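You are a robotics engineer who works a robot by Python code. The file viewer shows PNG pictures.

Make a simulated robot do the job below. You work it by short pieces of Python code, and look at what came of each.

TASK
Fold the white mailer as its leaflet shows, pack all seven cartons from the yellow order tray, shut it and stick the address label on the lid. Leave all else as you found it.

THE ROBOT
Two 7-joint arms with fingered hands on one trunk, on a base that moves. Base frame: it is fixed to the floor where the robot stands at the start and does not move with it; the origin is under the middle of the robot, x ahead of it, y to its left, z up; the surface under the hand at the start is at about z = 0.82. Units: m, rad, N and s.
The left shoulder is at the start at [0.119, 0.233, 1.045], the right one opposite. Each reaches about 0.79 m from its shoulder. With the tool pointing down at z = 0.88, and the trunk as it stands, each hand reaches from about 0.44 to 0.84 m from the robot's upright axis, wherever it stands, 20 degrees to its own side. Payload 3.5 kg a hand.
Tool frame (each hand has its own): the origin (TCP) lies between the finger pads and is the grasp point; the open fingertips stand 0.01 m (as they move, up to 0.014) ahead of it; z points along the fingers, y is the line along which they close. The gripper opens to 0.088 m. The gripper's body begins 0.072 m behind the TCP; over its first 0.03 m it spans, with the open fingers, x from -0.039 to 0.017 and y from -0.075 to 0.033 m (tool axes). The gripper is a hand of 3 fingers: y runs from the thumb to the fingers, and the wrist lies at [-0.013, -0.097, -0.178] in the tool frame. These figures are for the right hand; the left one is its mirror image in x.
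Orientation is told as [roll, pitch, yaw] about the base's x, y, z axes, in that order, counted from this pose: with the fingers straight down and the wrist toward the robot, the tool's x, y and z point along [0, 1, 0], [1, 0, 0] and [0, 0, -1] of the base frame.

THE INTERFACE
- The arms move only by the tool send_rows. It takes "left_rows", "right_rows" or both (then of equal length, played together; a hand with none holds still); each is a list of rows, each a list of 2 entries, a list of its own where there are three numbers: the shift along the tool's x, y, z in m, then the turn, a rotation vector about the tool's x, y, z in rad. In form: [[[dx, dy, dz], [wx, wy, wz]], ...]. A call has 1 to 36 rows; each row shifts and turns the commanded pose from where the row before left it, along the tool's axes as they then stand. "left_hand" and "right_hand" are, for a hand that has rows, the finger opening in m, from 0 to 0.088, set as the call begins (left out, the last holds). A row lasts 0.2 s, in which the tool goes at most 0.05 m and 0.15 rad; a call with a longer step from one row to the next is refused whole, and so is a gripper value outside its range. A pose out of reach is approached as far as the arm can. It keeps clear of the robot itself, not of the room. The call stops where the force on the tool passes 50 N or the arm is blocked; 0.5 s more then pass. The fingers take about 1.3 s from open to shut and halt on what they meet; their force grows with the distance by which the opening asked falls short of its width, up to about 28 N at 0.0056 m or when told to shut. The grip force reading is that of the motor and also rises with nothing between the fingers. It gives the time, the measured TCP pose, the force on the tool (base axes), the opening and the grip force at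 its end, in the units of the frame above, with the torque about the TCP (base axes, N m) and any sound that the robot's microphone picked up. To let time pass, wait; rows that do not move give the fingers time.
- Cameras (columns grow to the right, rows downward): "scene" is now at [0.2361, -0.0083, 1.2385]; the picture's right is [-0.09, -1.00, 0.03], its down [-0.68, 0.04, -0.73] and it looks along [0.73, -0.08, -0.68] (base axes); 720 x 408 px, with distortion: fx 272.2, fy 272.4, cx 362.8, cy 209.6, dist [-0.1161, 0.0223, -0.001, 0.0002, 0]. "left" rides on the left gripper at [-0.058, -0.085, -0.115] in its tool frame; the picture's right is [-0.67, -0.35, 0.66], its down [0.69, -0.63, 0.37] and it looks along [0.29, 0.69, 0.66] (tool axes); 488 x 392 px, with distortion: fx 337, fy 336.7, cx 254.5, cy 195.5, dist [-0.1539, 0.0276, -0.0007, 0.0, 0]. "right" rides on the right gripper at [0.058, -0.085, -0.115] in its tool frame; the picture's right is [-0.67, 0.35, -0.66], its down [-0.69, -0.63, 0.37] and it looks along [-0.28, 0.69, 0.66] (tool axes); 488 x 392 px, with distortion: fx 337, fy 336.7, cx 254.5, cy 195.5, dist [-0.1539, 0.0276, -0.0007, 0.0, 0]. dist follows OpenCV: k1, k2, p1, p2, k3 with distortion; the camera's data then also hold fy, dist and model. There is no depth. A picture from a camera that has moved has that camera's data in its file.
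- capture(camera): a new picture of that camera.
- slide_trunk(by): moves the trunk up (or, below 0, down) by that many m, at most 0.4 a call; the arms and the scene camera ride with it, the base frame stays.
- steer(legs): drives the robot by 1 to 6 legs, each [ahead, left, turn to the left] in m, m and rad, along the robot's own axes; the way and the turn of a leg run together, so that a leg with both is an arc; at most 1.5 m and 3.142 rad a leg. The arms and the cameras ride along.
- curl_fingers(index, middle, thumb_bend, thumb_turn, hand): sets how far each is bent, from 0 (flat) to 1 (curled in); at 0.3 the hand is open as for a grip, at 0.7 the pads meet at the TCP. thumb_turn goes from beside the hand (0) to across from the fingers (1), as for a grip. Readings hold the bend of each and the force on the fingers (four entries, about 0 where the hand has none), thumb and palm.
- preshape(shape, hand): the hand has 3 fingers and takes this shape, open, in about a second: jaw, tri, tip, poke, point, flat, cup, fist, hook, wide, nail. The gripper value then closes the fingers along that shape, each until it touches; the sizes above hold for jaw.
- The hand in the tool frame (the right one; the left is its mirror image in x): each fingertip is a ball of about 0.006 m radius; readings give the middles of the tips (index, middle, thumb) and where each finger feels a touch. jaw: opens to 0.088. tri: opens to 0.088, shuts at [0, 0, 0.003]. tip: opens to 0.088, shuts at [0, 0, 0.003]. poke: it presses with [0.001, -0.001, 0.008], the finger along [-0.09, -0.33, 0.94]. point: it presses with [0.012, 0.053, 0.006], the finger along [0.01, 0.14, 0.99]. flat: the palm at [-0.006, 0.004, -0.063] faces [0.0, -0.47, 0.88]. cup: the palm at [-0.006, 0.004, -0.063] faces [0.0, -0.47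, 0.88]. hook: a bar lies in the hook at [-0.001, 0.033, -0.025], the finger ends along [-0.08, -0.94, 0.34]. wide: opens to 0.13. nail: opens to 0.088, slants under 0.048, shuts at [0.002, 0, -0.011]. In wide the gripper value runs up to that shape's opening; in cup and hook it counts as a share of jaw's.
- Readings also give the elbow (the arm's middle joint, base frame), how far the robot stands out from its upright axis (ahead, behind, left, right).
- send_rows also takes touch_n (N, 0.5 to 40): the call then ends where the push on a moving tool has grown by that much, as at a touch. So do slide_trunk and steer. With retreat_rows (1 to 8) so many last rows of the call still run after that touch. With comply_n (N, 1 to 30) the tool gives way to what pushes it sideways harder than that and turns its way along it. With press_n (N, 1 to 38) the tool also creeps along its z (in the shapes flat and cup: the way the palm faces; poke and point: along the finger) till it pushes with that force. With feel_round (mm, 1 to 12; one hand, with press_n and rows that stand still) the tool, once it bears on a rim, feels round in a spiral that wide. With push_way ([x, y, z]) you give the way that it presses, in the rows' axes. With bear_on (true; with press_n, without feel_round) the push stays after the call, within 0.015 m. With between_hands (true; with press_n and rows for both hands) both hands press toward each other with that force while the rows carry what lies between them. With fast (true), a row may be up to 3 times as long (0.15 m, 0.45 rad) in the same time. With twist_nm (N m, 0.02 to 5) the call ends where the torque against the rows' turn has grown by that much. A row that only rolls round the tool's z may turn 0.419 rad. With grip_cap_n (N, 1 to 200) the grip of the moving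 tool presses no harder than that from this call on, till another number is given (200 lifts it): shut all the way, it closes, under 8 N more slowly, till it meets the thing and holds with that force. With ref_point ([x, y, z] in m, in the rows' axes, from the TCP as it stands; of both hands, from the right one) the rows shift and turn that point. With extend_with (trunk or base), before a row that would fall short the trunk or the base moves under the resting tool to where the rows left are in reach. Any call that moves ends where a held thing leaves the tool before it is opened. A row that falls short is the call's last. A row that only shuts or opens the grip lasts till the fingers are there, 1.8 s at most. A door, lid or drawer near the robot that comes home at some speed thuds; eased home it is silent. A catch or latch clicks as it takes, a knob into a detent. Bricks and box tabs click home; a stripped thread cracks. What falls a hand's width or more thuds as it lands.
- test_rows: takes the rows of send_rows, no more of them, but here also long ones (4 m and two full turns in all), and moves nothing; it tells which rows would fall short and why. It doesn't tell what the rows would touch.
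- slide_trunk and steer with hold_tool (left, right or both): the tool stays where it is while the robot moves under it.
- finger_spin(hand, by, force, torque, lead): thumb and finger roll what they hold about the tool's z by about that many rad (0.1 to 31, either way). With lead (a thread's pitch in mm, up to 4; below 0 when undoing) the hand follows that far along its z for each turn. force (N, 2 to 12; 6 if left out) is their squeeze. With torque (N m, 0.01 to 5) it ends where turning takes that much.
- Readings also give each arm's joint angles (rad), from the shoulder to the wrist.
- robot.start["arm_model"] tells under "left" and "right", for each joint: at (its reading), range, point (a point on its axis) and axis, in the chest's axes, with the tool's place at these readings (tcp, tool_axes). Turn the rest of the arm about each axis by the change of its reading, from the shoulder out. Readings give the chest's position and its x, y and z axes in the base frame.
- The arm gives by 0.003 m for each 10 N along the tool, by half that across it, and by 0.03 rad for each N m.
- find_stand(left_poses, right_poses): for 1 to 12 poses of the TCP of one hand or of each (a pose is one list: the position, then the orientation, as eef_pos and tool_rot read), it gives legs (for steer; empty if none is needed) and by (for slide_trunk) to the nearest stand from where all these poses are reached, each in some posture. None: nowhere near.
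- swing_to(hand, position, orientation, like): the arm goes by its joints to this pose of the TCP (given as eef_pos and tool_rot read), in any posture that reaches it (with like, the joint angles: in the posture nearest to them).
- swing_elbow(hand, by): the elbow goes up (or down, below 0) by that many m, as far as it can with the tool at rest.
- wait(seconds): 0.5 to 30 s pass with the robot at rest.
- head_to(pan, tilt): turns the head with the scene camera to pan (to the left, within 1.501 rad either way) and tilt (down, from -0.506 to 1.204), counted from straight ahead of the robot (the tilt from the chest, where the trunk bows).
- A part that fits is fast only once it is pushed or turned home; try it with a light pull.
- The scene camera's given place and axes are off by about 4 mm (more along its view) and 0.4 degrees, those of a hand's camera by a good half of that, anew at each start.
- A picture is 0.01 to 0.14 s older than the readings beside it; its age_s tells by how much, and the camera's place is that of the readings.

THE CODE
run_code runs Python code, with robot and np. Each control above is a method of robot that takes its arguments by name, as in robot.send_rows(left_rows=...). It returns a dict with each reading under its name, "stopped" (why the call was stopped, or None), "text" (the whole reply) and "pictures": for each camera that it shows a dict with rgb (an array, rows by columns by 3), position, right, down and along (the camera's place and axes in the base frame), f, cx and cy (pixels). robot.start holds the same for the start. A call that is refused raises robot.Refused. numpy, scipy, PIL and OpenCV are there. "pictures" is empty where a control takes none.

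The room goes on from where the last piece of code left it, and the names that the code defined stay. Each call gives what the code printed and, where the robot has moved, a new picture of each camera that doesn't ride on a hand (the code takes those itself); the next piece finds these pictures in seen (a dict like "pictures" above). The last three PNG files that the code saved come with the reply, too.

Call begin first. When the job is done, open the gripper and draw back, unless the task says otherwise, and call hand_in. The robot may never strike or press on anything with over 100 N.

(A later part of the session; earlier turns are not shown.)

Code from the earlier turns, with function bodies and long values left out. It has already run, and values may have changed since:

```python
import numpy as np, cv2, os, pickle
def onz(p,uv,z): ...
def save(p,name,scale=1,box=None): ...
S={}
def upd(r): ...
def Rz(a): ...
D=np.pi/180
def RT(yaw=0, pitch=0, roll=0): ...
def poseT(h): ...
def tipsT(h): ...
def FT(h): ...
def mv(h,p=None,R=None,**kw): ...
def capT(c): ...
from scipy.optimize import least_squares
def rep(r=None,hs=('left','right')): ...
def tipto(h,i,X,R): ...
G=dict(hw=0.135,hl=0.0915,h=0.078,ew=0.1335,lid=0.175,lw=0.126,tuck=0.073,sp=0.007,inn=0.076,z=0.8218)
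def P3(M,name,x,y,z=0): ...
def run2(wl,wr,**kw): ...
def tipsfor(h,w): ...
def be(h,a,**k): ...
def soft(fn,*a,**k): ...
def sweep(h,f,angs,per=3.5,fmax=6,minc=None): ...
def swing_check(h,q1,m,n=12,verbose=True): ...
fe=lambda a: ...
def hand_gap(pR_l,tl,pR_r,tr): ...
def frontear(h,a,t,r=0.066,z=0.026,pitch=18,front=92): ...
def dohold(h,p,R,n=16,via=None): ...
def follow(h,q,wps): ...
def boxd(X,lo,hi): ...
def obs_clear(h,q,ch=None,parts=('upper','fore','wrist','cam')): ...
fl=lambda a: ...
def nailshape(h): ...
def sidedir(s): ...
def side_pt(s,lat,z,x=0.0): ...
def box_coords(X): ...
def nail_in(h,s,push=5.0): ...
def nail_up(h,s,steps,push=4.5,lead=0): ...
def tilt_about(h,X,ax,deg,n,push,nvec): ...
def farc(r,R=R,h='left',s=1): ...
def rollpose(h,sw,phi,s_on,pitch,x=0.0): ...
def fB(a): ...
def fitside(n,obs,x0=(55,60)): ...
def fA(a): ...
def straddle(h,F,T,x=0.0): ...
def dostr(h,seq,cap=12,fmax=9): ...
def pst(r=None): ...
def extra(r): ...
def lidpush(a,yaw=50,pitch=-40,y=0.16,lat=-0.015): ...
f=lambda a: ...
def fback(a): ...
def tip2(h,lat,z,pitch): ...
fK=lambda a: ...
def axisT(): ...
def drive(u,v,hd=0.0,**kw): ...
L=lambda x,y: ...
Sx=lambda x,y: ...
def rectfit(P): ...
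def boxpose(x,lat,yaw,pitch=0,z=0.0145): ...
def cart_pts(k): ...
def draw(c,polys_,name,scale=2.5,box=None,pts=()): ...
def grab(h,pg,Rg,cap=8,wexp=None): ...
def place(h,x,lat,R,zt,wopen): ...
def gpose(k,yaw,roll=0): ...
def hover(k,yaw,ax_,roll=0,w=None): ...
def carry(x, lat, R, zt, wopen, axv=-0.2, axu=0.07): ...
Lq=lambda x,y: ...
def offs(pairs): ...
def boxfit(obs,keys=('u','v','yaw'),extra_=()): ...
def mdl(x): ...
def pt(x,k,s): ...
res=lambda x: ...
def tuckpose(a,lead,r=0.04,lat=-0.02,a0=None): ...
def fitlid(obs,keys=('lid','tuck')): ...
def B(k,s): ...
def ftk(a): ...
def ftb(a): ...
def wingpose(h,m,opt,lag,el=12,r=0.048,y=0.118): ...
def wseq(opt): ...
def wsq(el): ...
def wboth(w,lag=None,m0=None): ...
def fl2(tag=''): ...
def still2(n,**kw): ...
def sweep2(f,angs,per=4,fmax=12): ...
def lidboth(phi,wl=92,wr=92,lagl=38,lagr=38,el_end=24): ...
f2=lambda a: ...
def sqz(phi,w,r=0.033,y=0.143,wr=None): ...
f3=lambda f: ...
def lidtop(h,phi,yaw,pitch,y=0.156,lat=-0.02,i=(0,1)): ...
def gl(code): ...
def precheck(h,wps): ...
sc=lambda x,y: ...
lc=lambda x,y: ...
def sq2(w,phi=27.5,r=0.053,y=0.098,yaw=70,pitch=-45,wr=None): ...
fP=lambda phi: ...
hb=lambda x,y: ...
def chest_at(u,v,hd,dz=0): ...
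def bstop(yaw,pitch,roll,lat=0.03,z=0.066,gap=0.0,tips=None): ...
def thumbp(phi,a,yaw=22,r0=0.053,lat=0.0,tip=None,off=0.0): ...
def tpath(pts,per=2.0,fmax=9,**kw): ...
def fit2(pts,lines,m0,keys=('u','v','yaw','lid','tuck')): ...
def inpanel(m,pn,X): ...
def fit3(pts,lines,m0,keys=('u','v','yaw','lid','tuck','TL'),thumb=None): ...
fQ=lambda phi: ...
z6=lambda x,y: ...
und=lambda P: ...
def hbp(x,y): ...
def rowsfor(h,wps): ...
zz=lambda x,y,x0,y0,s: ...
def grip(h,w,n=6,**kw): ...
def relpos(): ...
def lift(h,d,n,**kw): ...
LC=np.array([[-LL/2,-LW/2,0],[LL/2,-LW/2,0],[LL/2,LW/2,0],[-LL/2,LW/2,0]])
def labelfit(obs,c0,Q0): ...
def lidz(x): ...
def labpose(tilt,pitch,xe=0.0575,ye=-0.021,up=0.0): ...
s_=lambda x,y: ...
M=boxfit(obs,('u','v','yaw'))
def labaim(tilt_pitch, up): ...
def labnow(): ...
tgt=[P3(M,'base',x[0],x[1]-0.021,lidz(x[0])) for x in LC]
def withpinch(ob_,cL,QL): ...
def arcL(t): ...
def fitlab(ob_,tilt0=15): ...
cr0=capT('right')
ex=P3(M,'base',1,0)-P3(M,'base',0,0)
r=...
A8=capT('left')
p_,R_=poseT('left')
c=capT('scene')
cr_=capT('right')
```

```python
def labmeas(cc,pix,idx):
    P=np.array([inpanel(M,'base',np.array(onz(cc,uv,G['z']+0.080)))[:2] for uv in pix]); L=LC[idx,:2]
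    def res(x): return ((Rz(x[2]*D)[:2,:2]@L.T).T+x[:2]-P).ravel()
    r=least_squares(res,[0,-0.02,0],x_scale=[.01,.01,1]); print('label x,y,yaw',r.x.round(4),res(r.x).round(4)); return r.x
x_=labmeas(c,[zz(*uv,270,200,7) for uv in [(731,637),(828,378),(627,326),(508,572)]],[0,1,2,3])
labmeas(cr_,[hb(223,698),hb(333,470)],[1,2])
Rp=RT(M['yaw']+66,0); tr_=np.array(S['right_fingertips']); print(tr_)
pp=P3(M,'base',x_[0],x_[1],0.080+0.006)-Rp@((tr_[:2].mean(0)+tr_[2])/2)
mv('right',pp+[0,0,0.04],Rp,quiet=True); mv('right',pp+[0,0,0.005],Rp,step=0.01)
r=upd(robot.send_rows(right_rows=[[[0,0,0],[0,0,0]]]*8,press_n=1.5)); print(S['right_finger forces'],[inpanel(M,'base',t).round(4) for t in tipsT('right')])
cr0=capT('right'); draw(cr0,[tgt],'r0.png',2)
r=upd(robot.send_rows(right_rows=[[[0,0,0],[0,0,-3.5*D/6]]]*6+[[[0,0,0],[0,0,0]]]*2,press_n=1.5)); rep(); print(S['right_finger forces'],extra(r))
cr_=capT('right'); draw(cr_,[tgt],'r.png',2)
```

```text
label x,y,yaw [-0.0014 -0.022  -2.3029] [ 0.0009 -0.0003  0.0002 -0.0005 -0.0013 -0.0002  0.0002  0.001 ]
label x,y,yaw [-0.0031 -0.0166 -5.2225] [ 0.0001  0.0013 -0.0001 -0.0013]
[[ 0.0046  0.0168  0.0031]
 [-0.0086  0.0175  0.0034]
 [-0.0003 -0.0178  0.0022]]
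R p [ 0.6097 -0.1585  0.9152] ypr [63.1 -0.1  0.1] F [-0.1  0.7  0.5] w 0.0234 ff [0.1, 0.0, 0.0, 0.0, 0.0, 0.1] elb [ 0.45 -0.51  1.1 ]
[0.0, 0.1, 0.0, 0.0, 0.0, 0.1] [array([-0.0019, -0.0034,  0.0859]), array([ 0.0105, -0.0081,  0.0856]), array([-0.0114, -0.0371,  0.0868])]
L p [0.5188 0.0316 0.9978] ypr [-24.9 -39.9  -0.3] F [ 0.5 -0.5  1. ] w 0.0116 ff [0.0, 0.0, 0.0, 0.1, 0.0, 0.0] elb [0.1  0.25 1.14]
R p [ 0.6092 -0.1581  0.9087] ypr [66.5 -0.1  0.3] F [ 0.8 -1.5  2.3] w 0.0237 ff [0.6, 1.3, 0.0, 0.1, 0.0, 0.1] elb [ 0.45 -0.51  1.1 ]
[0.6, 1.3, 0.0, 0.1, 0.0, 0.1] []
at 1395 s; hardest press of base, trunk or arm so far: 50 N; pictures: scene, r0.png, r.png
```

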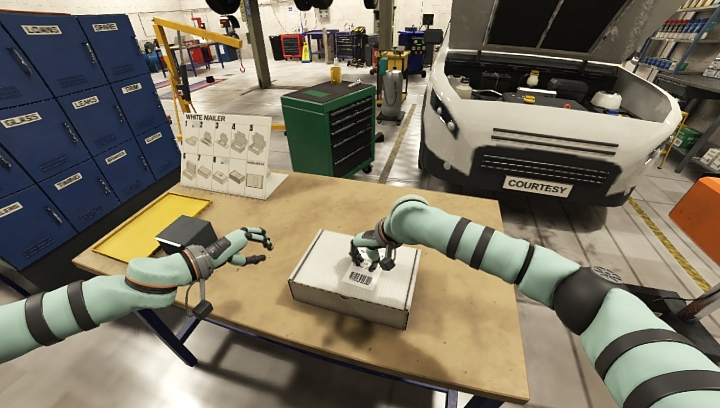

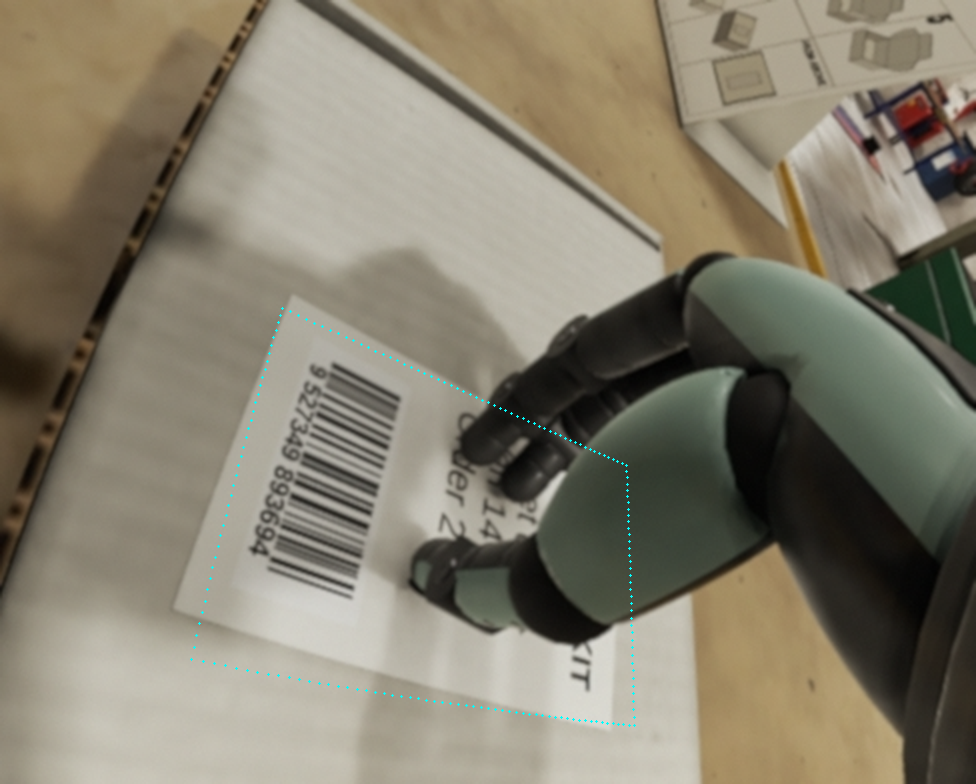

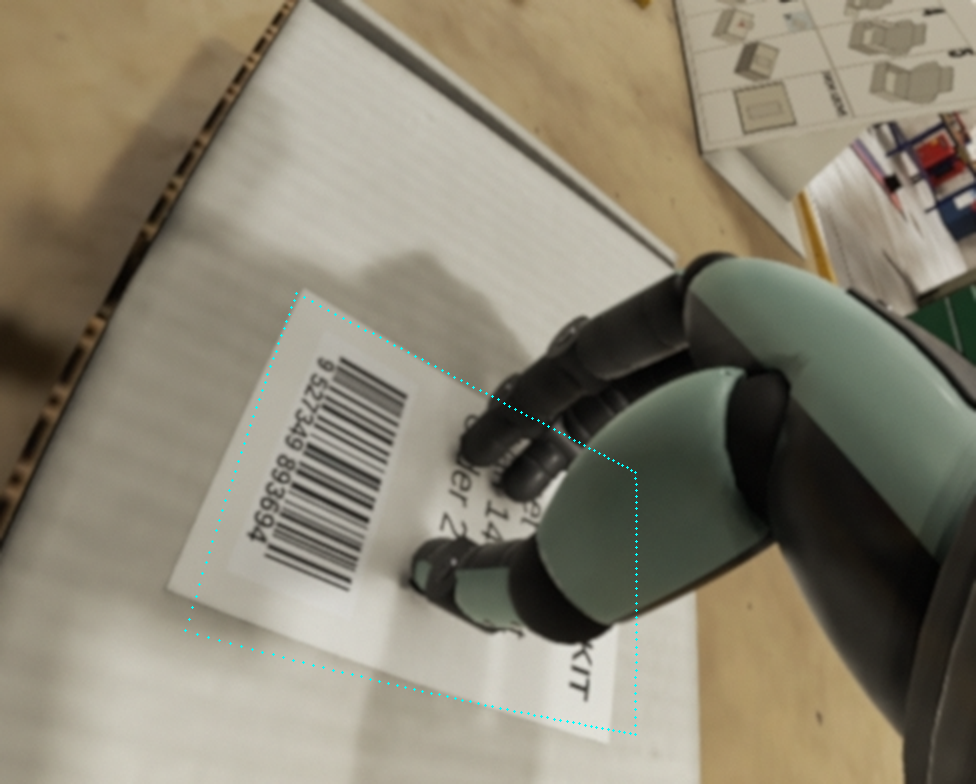

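```python
cr0=cr_
r=upd(robot.send_rows(right_rows=[[[0,0,0],[-0.008,0,0]]]*3+[[[0,0,0],[0,0,0]]]*5,press_n=2.0)); print(S['right_finger forces'],S['right_tool_rot'])
if S['right_finger forces'][4]<0.3:
    r=upd(robot.send_rows(right_rows=[[[0,0,0],[0.016,0,0]]]*4+[[[0,0,0],[0,0,0]]]*5,press_n=2.0)); print(S['right_finger forces'],S['right_tool_rot'])
cr0=capT('right'); draw(cr0,[tgt],'r0.png',2)
r=upd(robot.send_rows(right_rows=[[[0,0,0],[0,0,-4*D/8]]]*8+[[[0,0,0],[0,0,0]]]*2,press_n=2.0)); rep(); print(S['right_finger forces'],S['right_torque'],extra(r))
cr_=capT('right'); draw(cr_,[tgt],'r.png',2)
```

```text
[0.1, 0.0, 0.0, 0.0, 2.9, 0.1] [0.0, -0.024, 0.804]
L p [0.5189 0.0318 0.9978] ypr [-24.9 -39.9  -0.3] F [0.3 0.3 0.4] w 0.0116 ff [0.0, 0.0, 0.0, 0.1, 0.0, 0.1] elb [0.1  0.25 1.14]
R p [ 0.6099 -0.1588  0.9094] ypr [70.4 -1.4 -0.1] F [-0.4  0.9  1.3] w 0.0227 ff [0.0, 0.0, 0.0, 0.0, 1.5, 0.1] elb [ 0.45 -0.51  1.1 ]
[0.0, 0.0, 0.0, 0.0, 1.5, 0.1] [0.0, 0.01, -0.02] []
at 1399 s; hardest press of base, trunk or arm so far: 50 N; pictures: scene, r0.png, r.png
```

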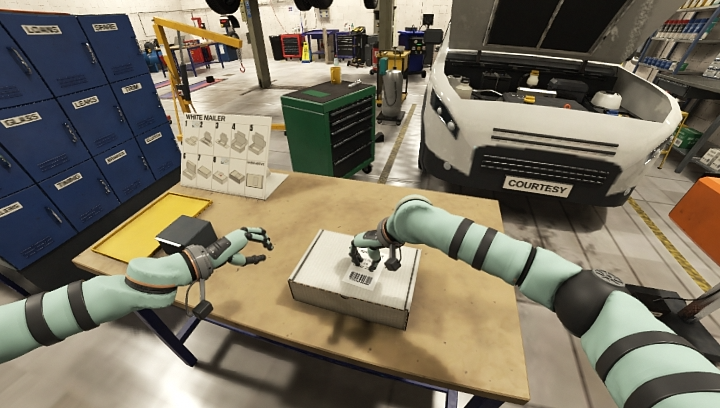

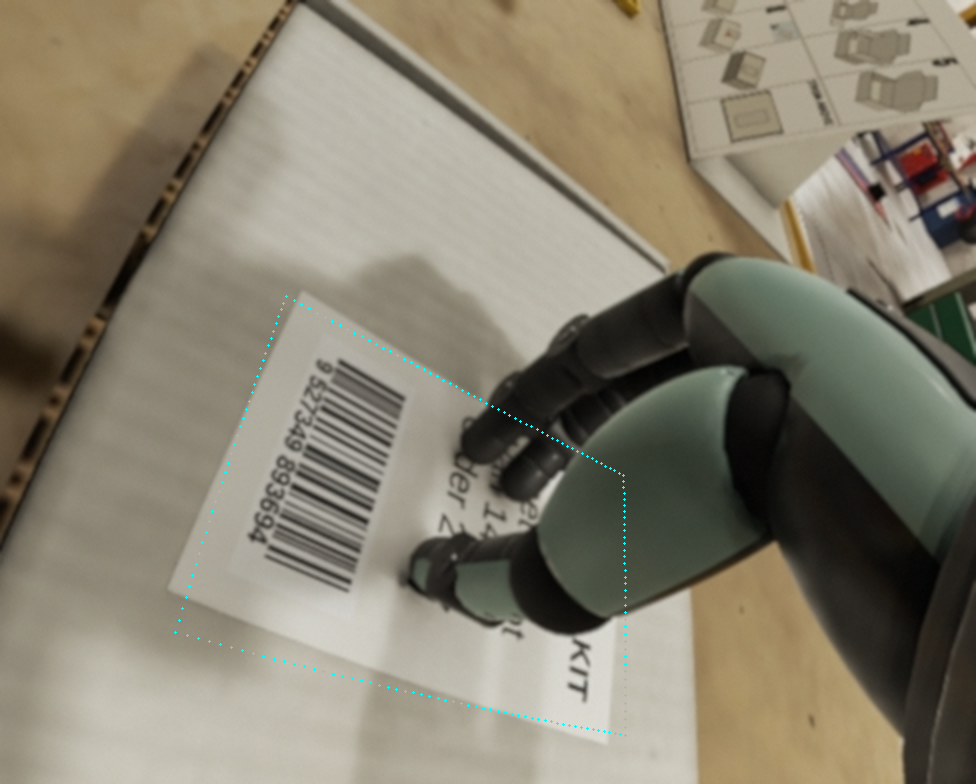

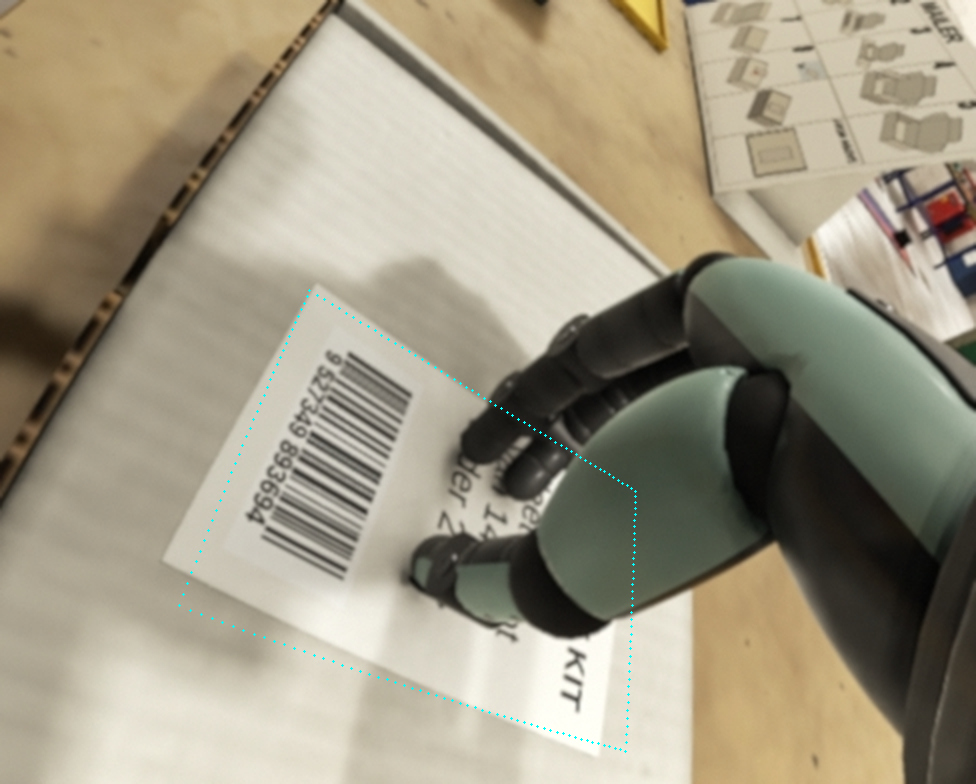

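```python
lift('right',[0,0,0.012],4)
def dab(x,y,N,yaw=78,pitch=-0.7,hold=8):
    Rp=RT(M['yaw']+yaw,pitch); tr_=np.array(S['right_fingertips'])
    pp=P3(M,'base',x,y,0.080+0.006)-Rp@((tr_[:2].mean(0)+tr_[2])/2)
    mv('right',pp+[0,0,0.012],Rp,step=0.015,quiet=True); mv('right',pp+[0,0,0.002],Rp,step=0.005,quiet=True)
    r=upd(robot.send_rows(right_rows=[[[0,0,0],[0,0,0]]]*hold,press_n=N))
    print((x,y,N),S['right_finger forces'],FT('right').round(1),[round(inpanel(M,'base',t)[2],4) for t in tipsT('right')],r['stopped'],[l for l in r['text'].split('\n') if 'heard' in l])
    p_,R_=poseT('right'); soft(mv,'right',np.array([p_[0],p_[1],pp[2]+0.012]),R_,step=0.004,quiet=True)
dab(0.036,-0.023,7,hold=12)
dab(0.0,-0.021,6,hold=12)
c=capT('scene'); draw(c,[tgt],'s.png',7,(270,200,460,340)); cl_=capT('left'); save(cl_,'l.png',2.5)
```

```text
[ 0.6091 -0.1589  0.9199] [-0.4  0.  -0.6] [0.0, 0.0, 0.0, 0.0, 0.1, 0.0] None []
(0.036, -0.023, 7) [0.0, 0.0, 0.0, 0.1, 6.2, 0.0] [-0.1 -0.4  6.8] [np.float64(0.0861), np.float64(0.0856), np.float64(0.0865)] None []
(0.0, -0.021, 6) [0.0, 0.0, 0.0, 0.0, 5.7, 0.0] [1.3 0.2 6.1] [np.float64(0.085), np.float64(0.0845), np.float64(0.0852)] None []
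at 1413 s; hardest press of base, trunk or arm so far: 50 N; pictures: scene, s.png, l.png
```

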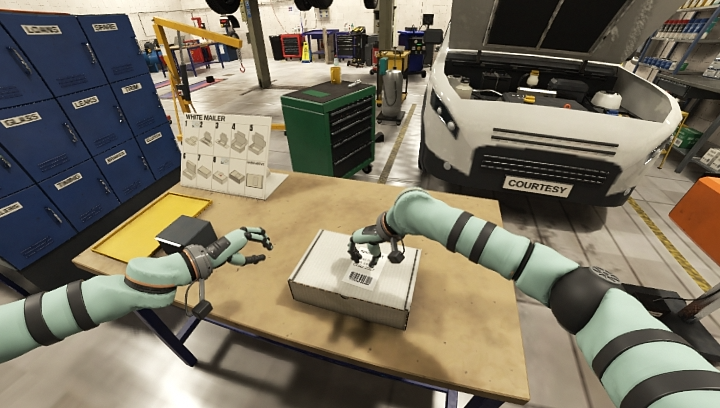

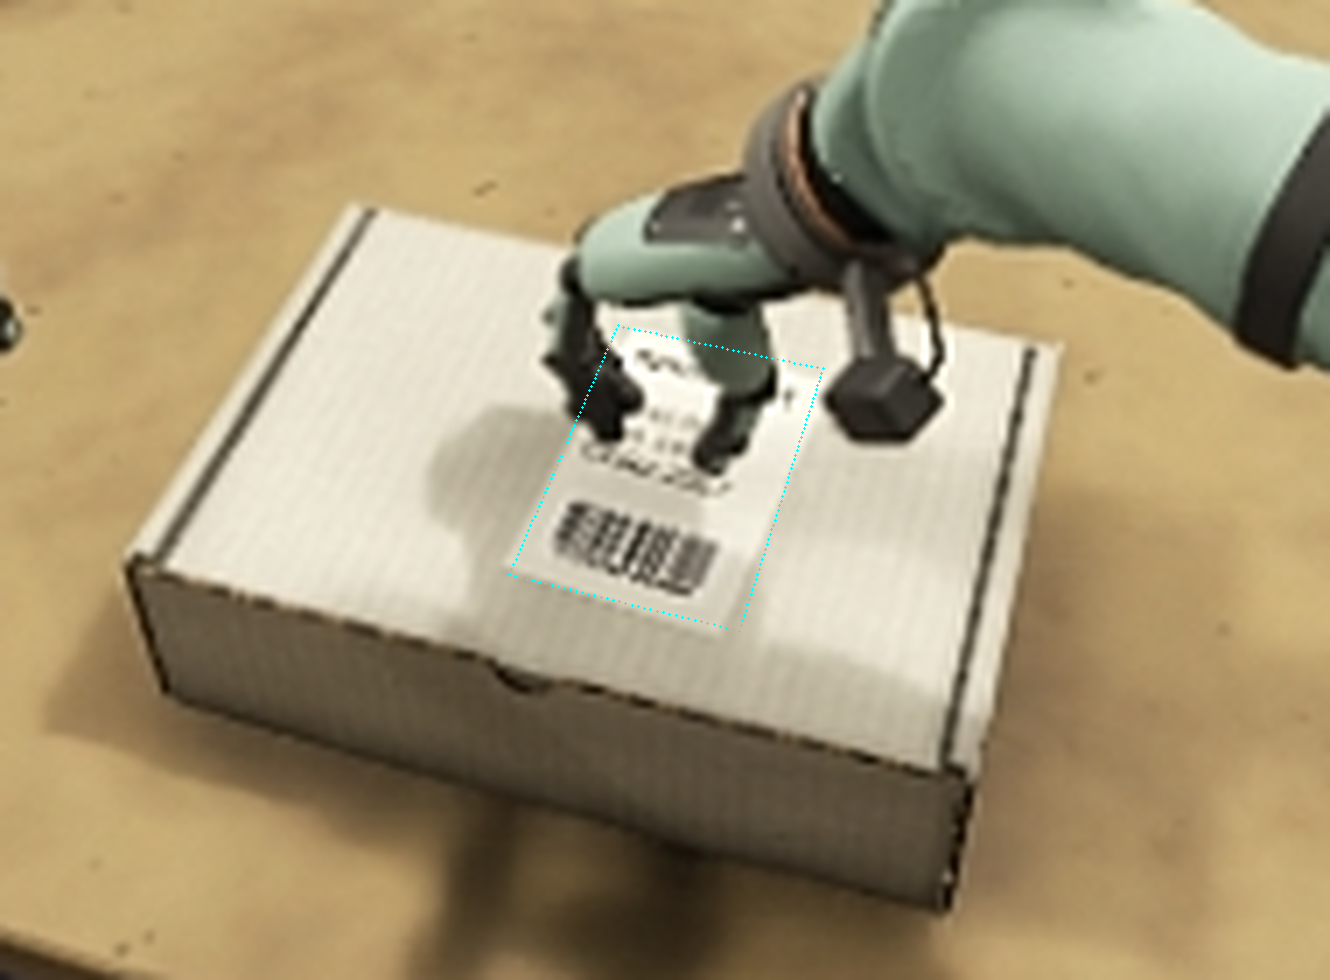

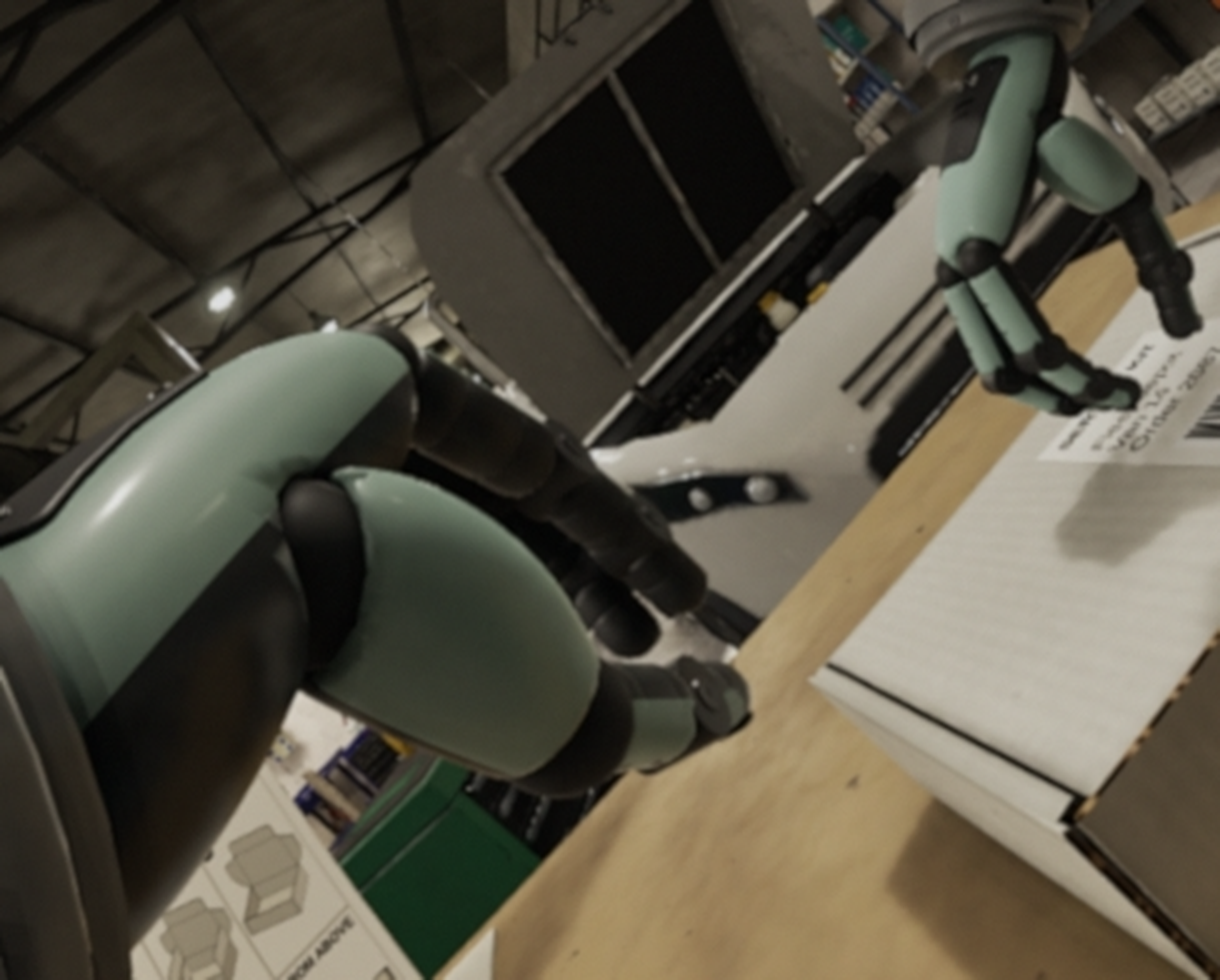

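```python
dab(-0.038,-0.024,6,hold=10)
dab(-0.040,-0.016,6,pitch=3,hold=10)
dab(-0.003,-0.017,7,pitch=3,hold=10)
dab(0.036,-0.020,7,pitch=3,hold=10)
dab(0.002,-0.004,9,pitch=-3,hold=14)
# drag test with the thumb on the label's middle
Rp=RT(M['yaw']+78,-4); pp=tipto('right',2,P3(M,'base',0.0,-0.021,0.086),Rp)
mv('right',pp+[0,0,0.002],Rp,step=0.005,quiet=True)
upd(robot.send_rows(right_rows=[[[0,0,0],[0,0,0]]]*10,press_n=2.0)); print(S['right_finger forces'])
c0_=capT('scene'); cr0=capT('right'); save(cr0,'r0.png',2)
p_,R_=poseT('right'); d_=R_.T@(ex*0.006)
r=upd(robot.send_rows(right_rows=[[(d_/8).tolist(),[0,0,0]]]*8+[[[0,0,0],[0,0,0]]]*2,press_n=2.0)); print(S['right_finger forces'],FT('right').round(1),poseT('right')[0]-p_)
cr_=capT('right'); save(cr_,'r.png',2)
lift('right',[0,0,0.02],5)
```

```text
(-0.038, -0.024, 6) [0.1, 1.4, 0.1, 0.0, 5.0, 0.0] [0.6 0.2 6.1] [np.float64(0.0844), np.float64(0.0839), np.float64(0.0835)] None []
(-0.04, -0.016, 6) [5.7, 0.4, 0.1, 0.0, 0.0, 0.0] [ 0.3 -0.1  6.2] [np.float64(0.0815), np.float64(0.0828), np.float64(0.0841)] None []
(-0.003, -0.017, 7) [4.2, 3.6, 0.1, 0.0, 0.1, 0.0] [-0.9 -0.9  8.5] [np.float64(0.0839), np.float64(0.0834), np.float64(0.0854)] None []
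(0.036, -0.02, 7) [3.3, 3.5, 0.0, 0.0, 0.0, 0.0] [0.2 0.3 6.8] [np.float64(0.0848), np.float64(0.084), np.float64(0.0862)] None []
(0.002, -0.004, 9) [0.1, 0.0, 0.0, 0.1, 8.2, 0.0] [-0.2 -1.1  8.2] [np.float64(0.0872), np.float64(0.0857), np.float64(0.0856)] None []
[0.0, 0.1, 0.0, 0.0, 0.7, 0.0]
[0.0, 0.0, 0.1, 0.0, 0.7, 0.1] [-0.8 -0.3  0.2] [ 0.0042  0.0007 -0.0012]
[ 0.6232 -0.1413  0.9311] [ 0.1  0.1 -0.1] [0.0, 0.1, 0.0, 0.0, 0.1, 0.0] None []
at 1446 s; hardest press of base, trunk or arm so far: 50 N; pictures: scene, r0.png, r.png
```

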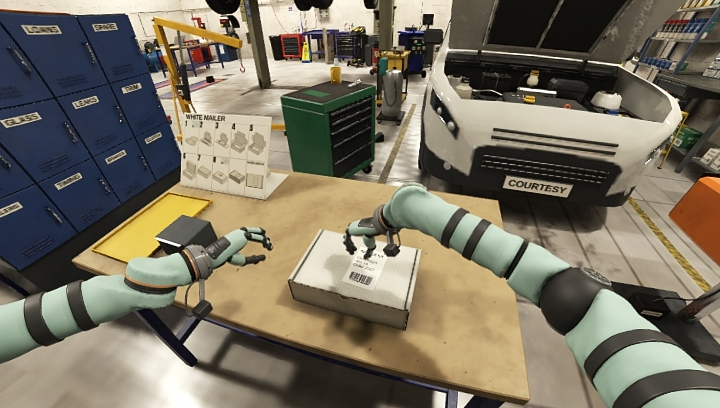

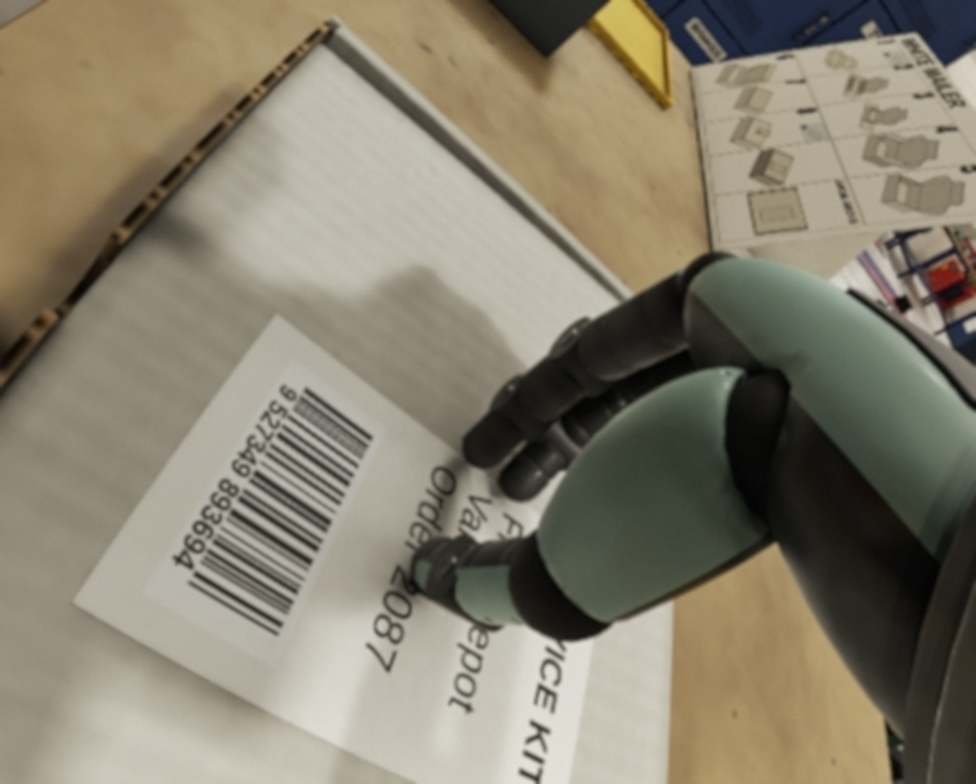

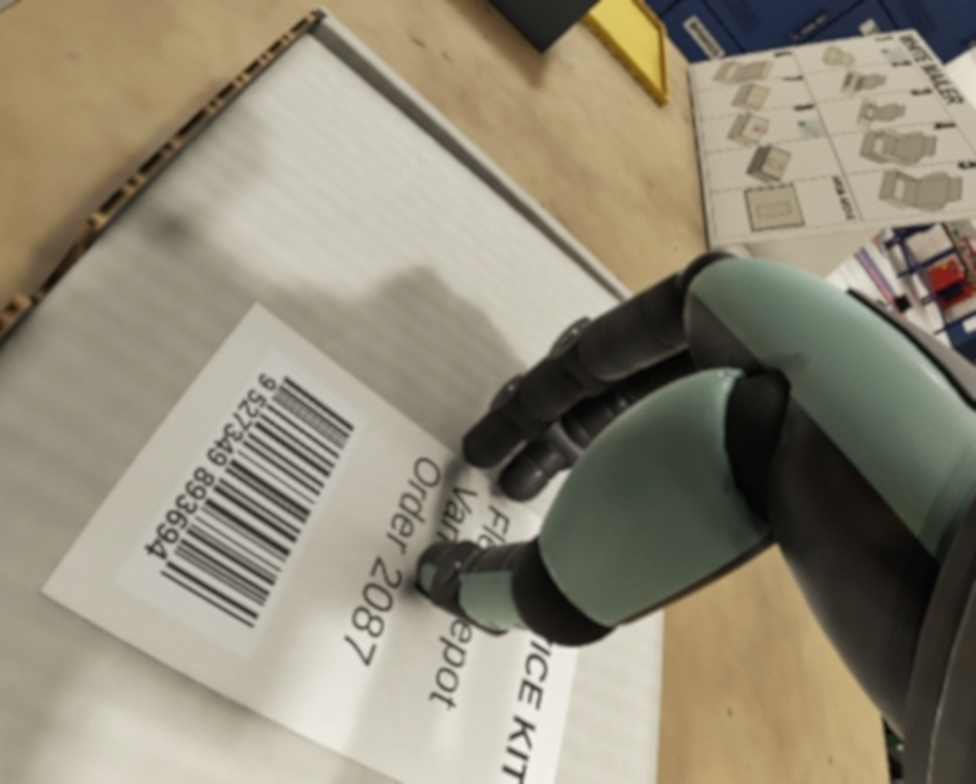

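```python
mv('right',P3(M,'base',-0.01,-0.08,0.17),RT(M['yaw']+68,-10),quiet=True)
run2([(side_pt(1,0.235,1.0,-0.06),RT(M['yaw']-55,-32))],[(side_pt(-1,0.235,1.0,-0.06),RT(M['yaw']+58,-30))])
grip('left',0.088,n=7,grip_cap_n=200); grip('right',0.088,n=7)
upd(robot.wait(seconds=10)); rep()
c=capT('scene'); cl_=capT('left'); cr_=capT('right')
draw(c,[tgt],'s.png',7,(270,210,450,345)); save(cl_,'l.png',2.5); save(cr_,'r.png',2.5)
```

```text
L p [0.569  0.0996 1.0002] ypr [-58.  -32.1   0. ] F [-0.2 -0.6 -0.6] w 0.0116 ff [0.0, 0.0, 0.0, 0.0, 0.0, 0.0] elb [0.21 0.23 1.17]
R p [ 0.5415 -0.3693  1.0002] ypr [ 54.6 -30.    0.2] F [-1.   0.5  0.1] w 0.0215 ff [0.0, 0.0, 0.1, 0.0, 0.0, 0.0] elb [ 0.3  -0.77  1.09]
L p [0.569  0.0999 1.0001] ypr [-58.  -32.1   0. ] F [ 0.3 -0.2  0. ] w 0.0824 ff [0.1, 0.1, 0.0, 0.1, 0.0, 0.1] elb [0.21 0.23 1.17]
R p [ 0.5418 -0.3689  0.9998] ypr [ 54.6 -30.    0.2] F [-0.5  1.2 -0.5] w 0.0792 ff [0.0, 0.1, 0.1, 0.0, 0.1, 0.0] elb [ 0.3  -0.77  1.09]
at 1473 s; hardest press of base, trunk or arm so far: 50 N; pictures: scene, s.png, l.png, r.png
```

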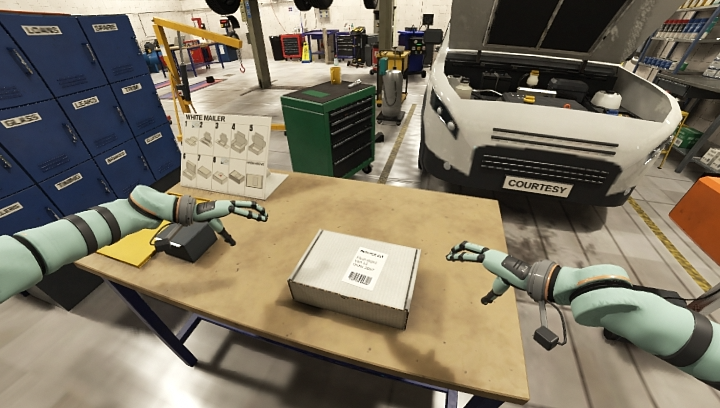

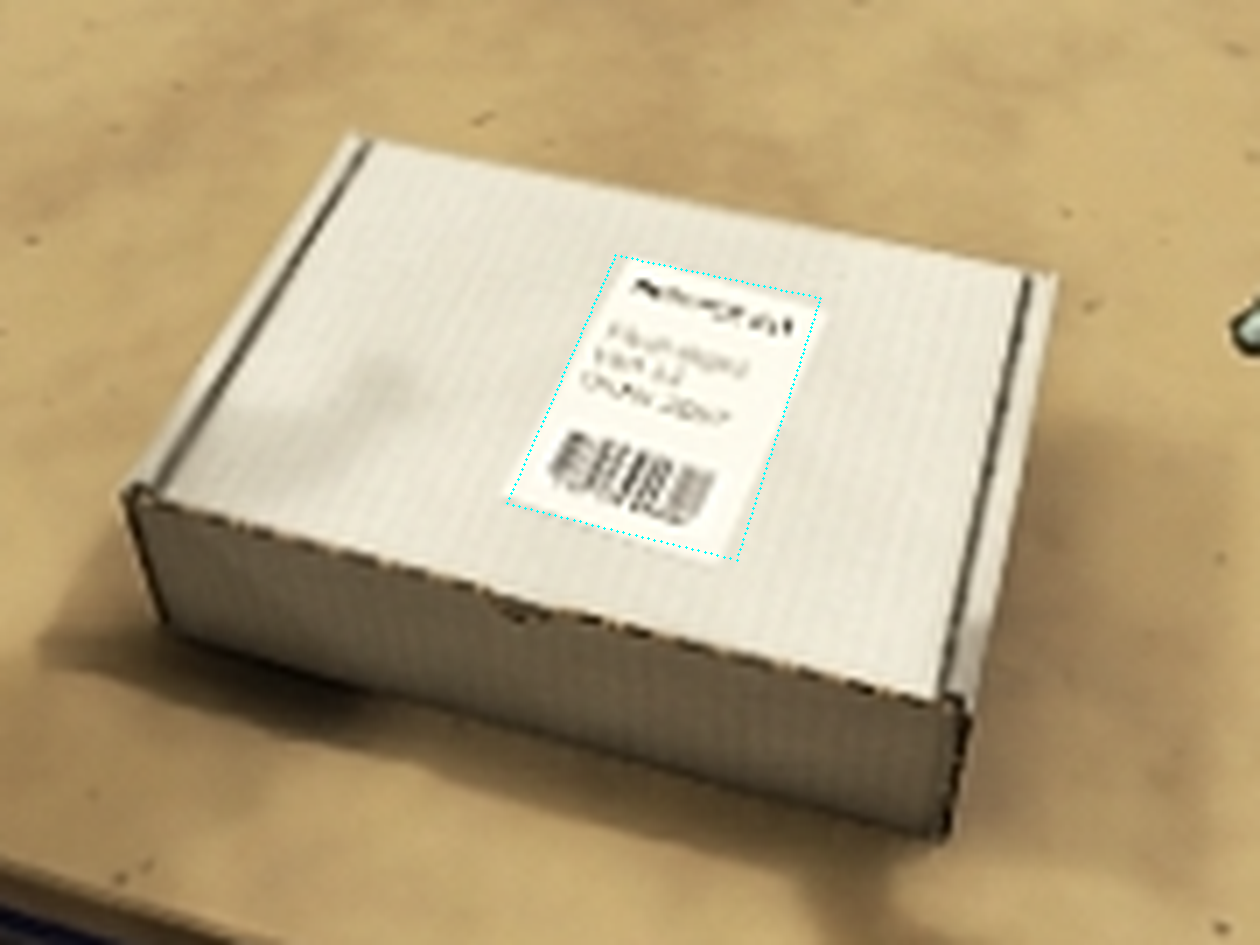

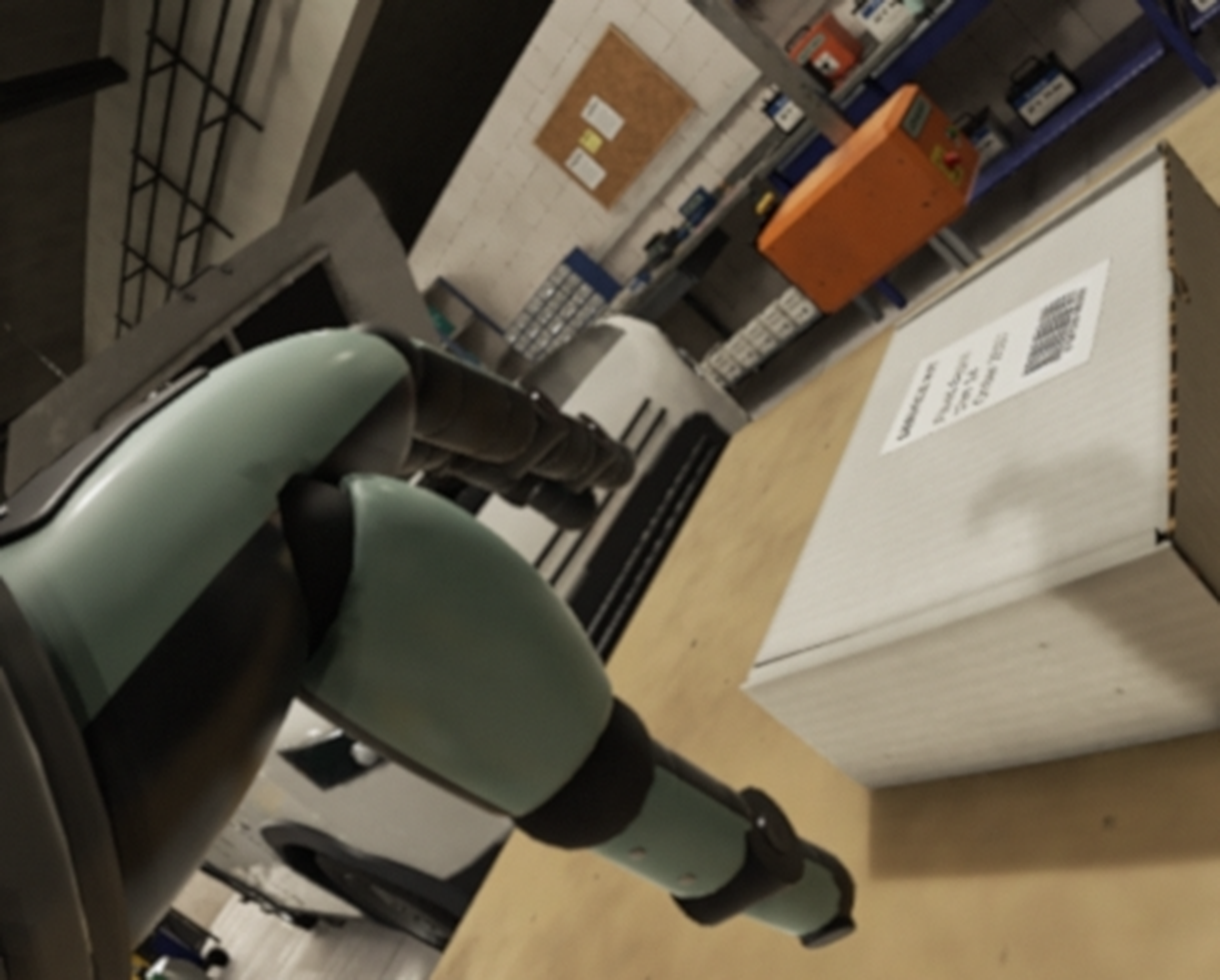

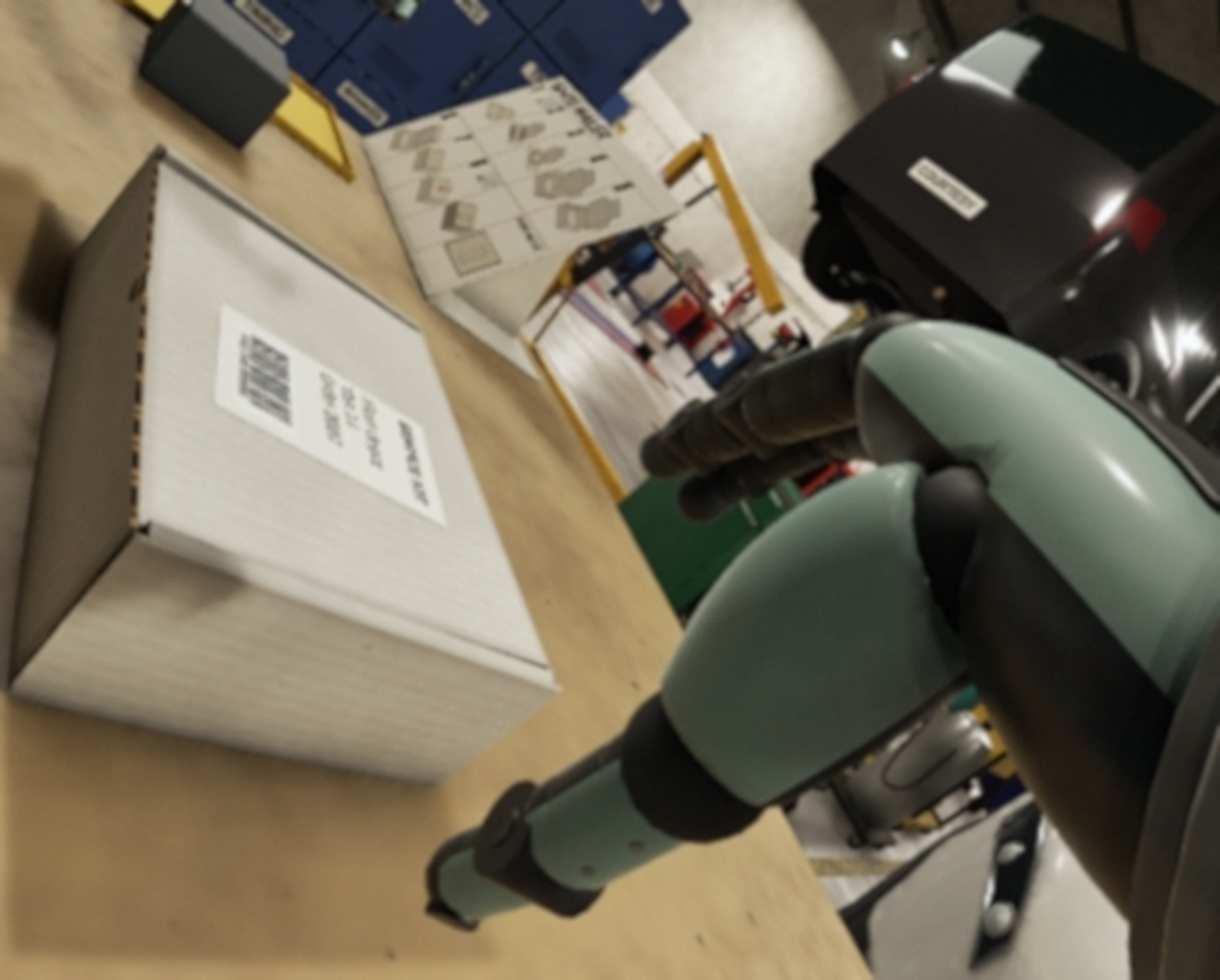

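```python
run2([(poseT('left')[0]+[-0.03,0,0.08],poseT('left')[1])],[(poseT('right')[0]+[-0.02,-0.04,0.08],poseT('right')[1])])
r=drive(-0.10,-0.29,8)
upd(robot.head_to(pan=0.25,tilt=0.45)); upd(robot.wait(seconds=2))
c=capT('scene'); save(c,'s.png',2)
from PIL import Image
Image.fromarray(robot.start['pictures']['scene']['rgb']).resize((1440,816),Image.BICUBIC).save('start.png')
print(S['text'][-300:])
```

```text
L p [0.5391 0.0997 1.0799] ypr [-57.9 -32.1  -0.1] F [ 0.4 -0.2  0. ] w 0.0824 ff [0.1, 0.1, 0.0, 0.0, 0.0, 0.0] elb [0.16 0.25 1.22]
R p [ 0.5234 -0.4094  1.0793] ypr [ 54.6 -30.    0.2] F [-0.6  0.2  0.6] w 0.0792 ff [0.0, 0.0, 0.0, 0.0, 0.1, 0.0] elb [ 0.27 -0.8   1.2 ]
axis [-0.0947 -0.2912  0.143 ] None []
g: [-0.1898, -0.2402, -0.212]
stands out: [0.56, 0.263, 0.578, 0.598]
chest position: [-0.1873, -0.24, 1.1802]
chest axes: [[0.9704, -0.2158, -0.1085], [0.217, 0.9762, -0.0003], [0.1059, -0.0233, 0.9941]]
head pan, tilt: [0.248, 0.452]
hardest press of base, trunk or arm so far: 50 N
stops so far: 4
at 1482 s; hardest press of base, trunk or arm so far: 50 N; pictures: scene, s.png, start.png
```

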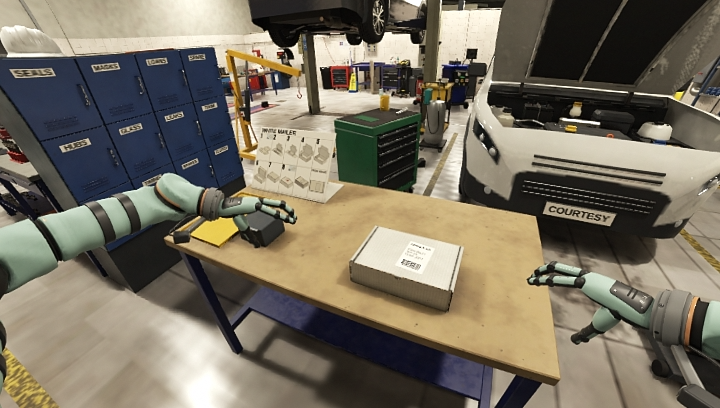

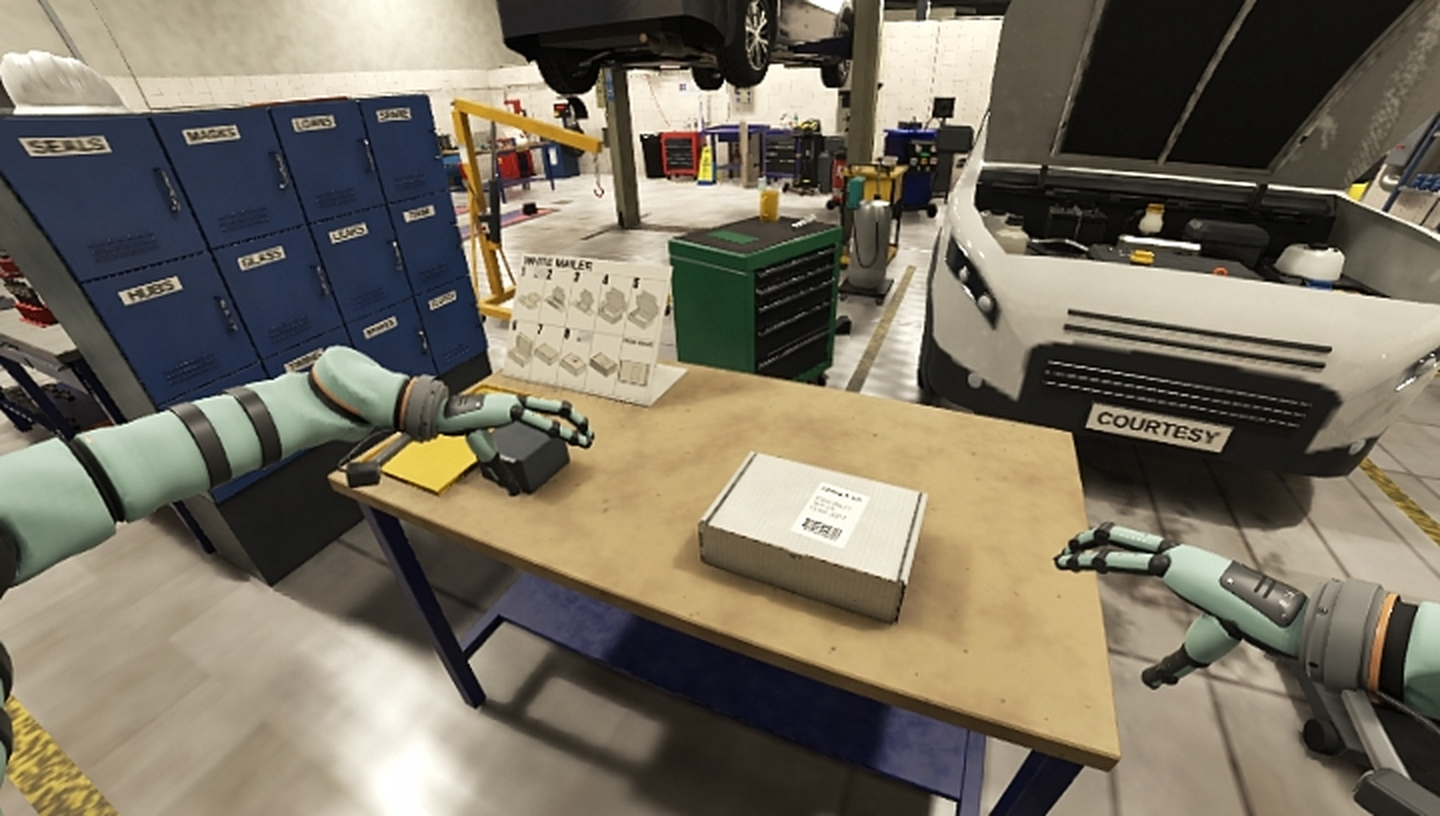

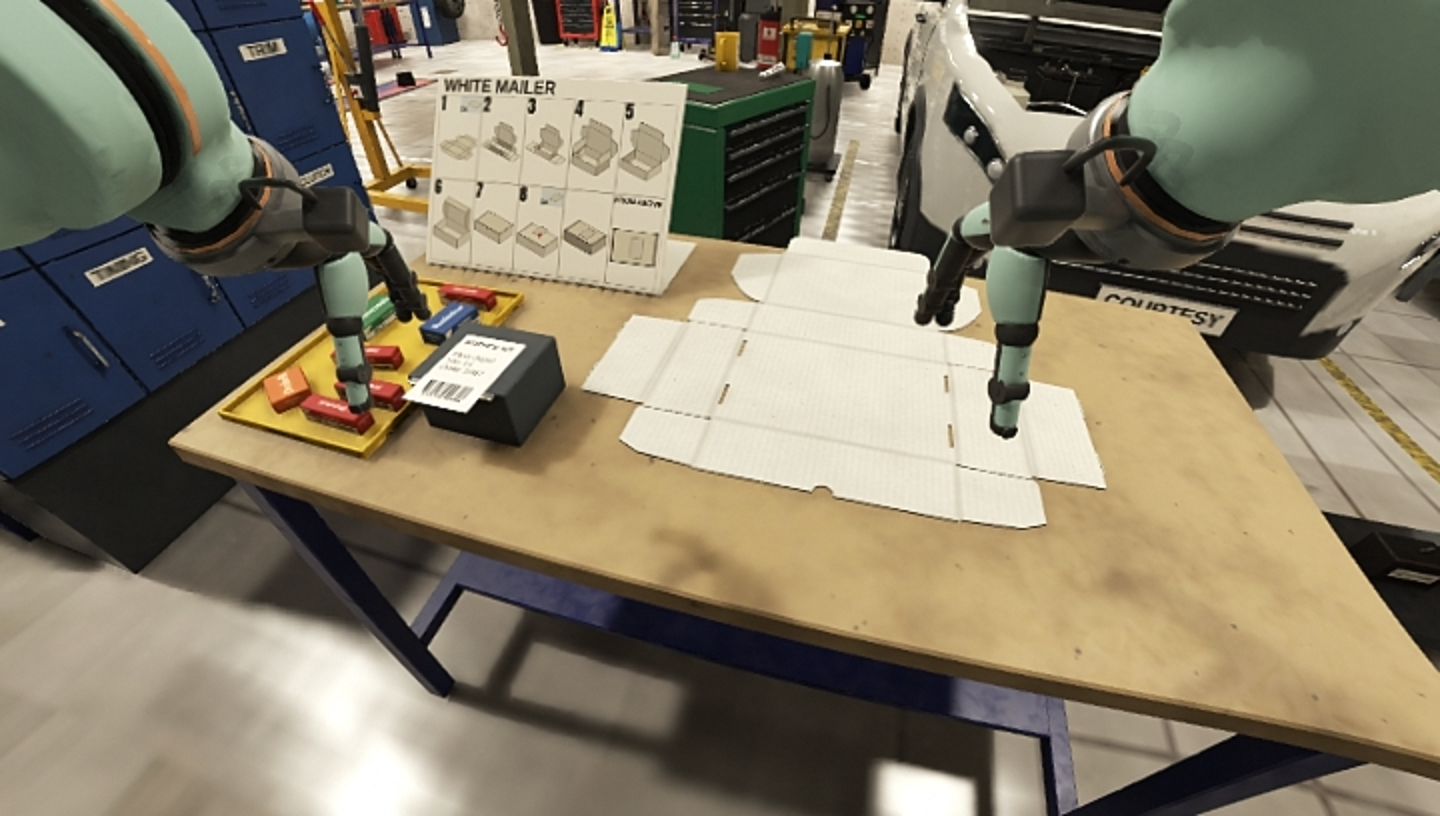

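Request:
hand_in()

```text
Handed in.
```

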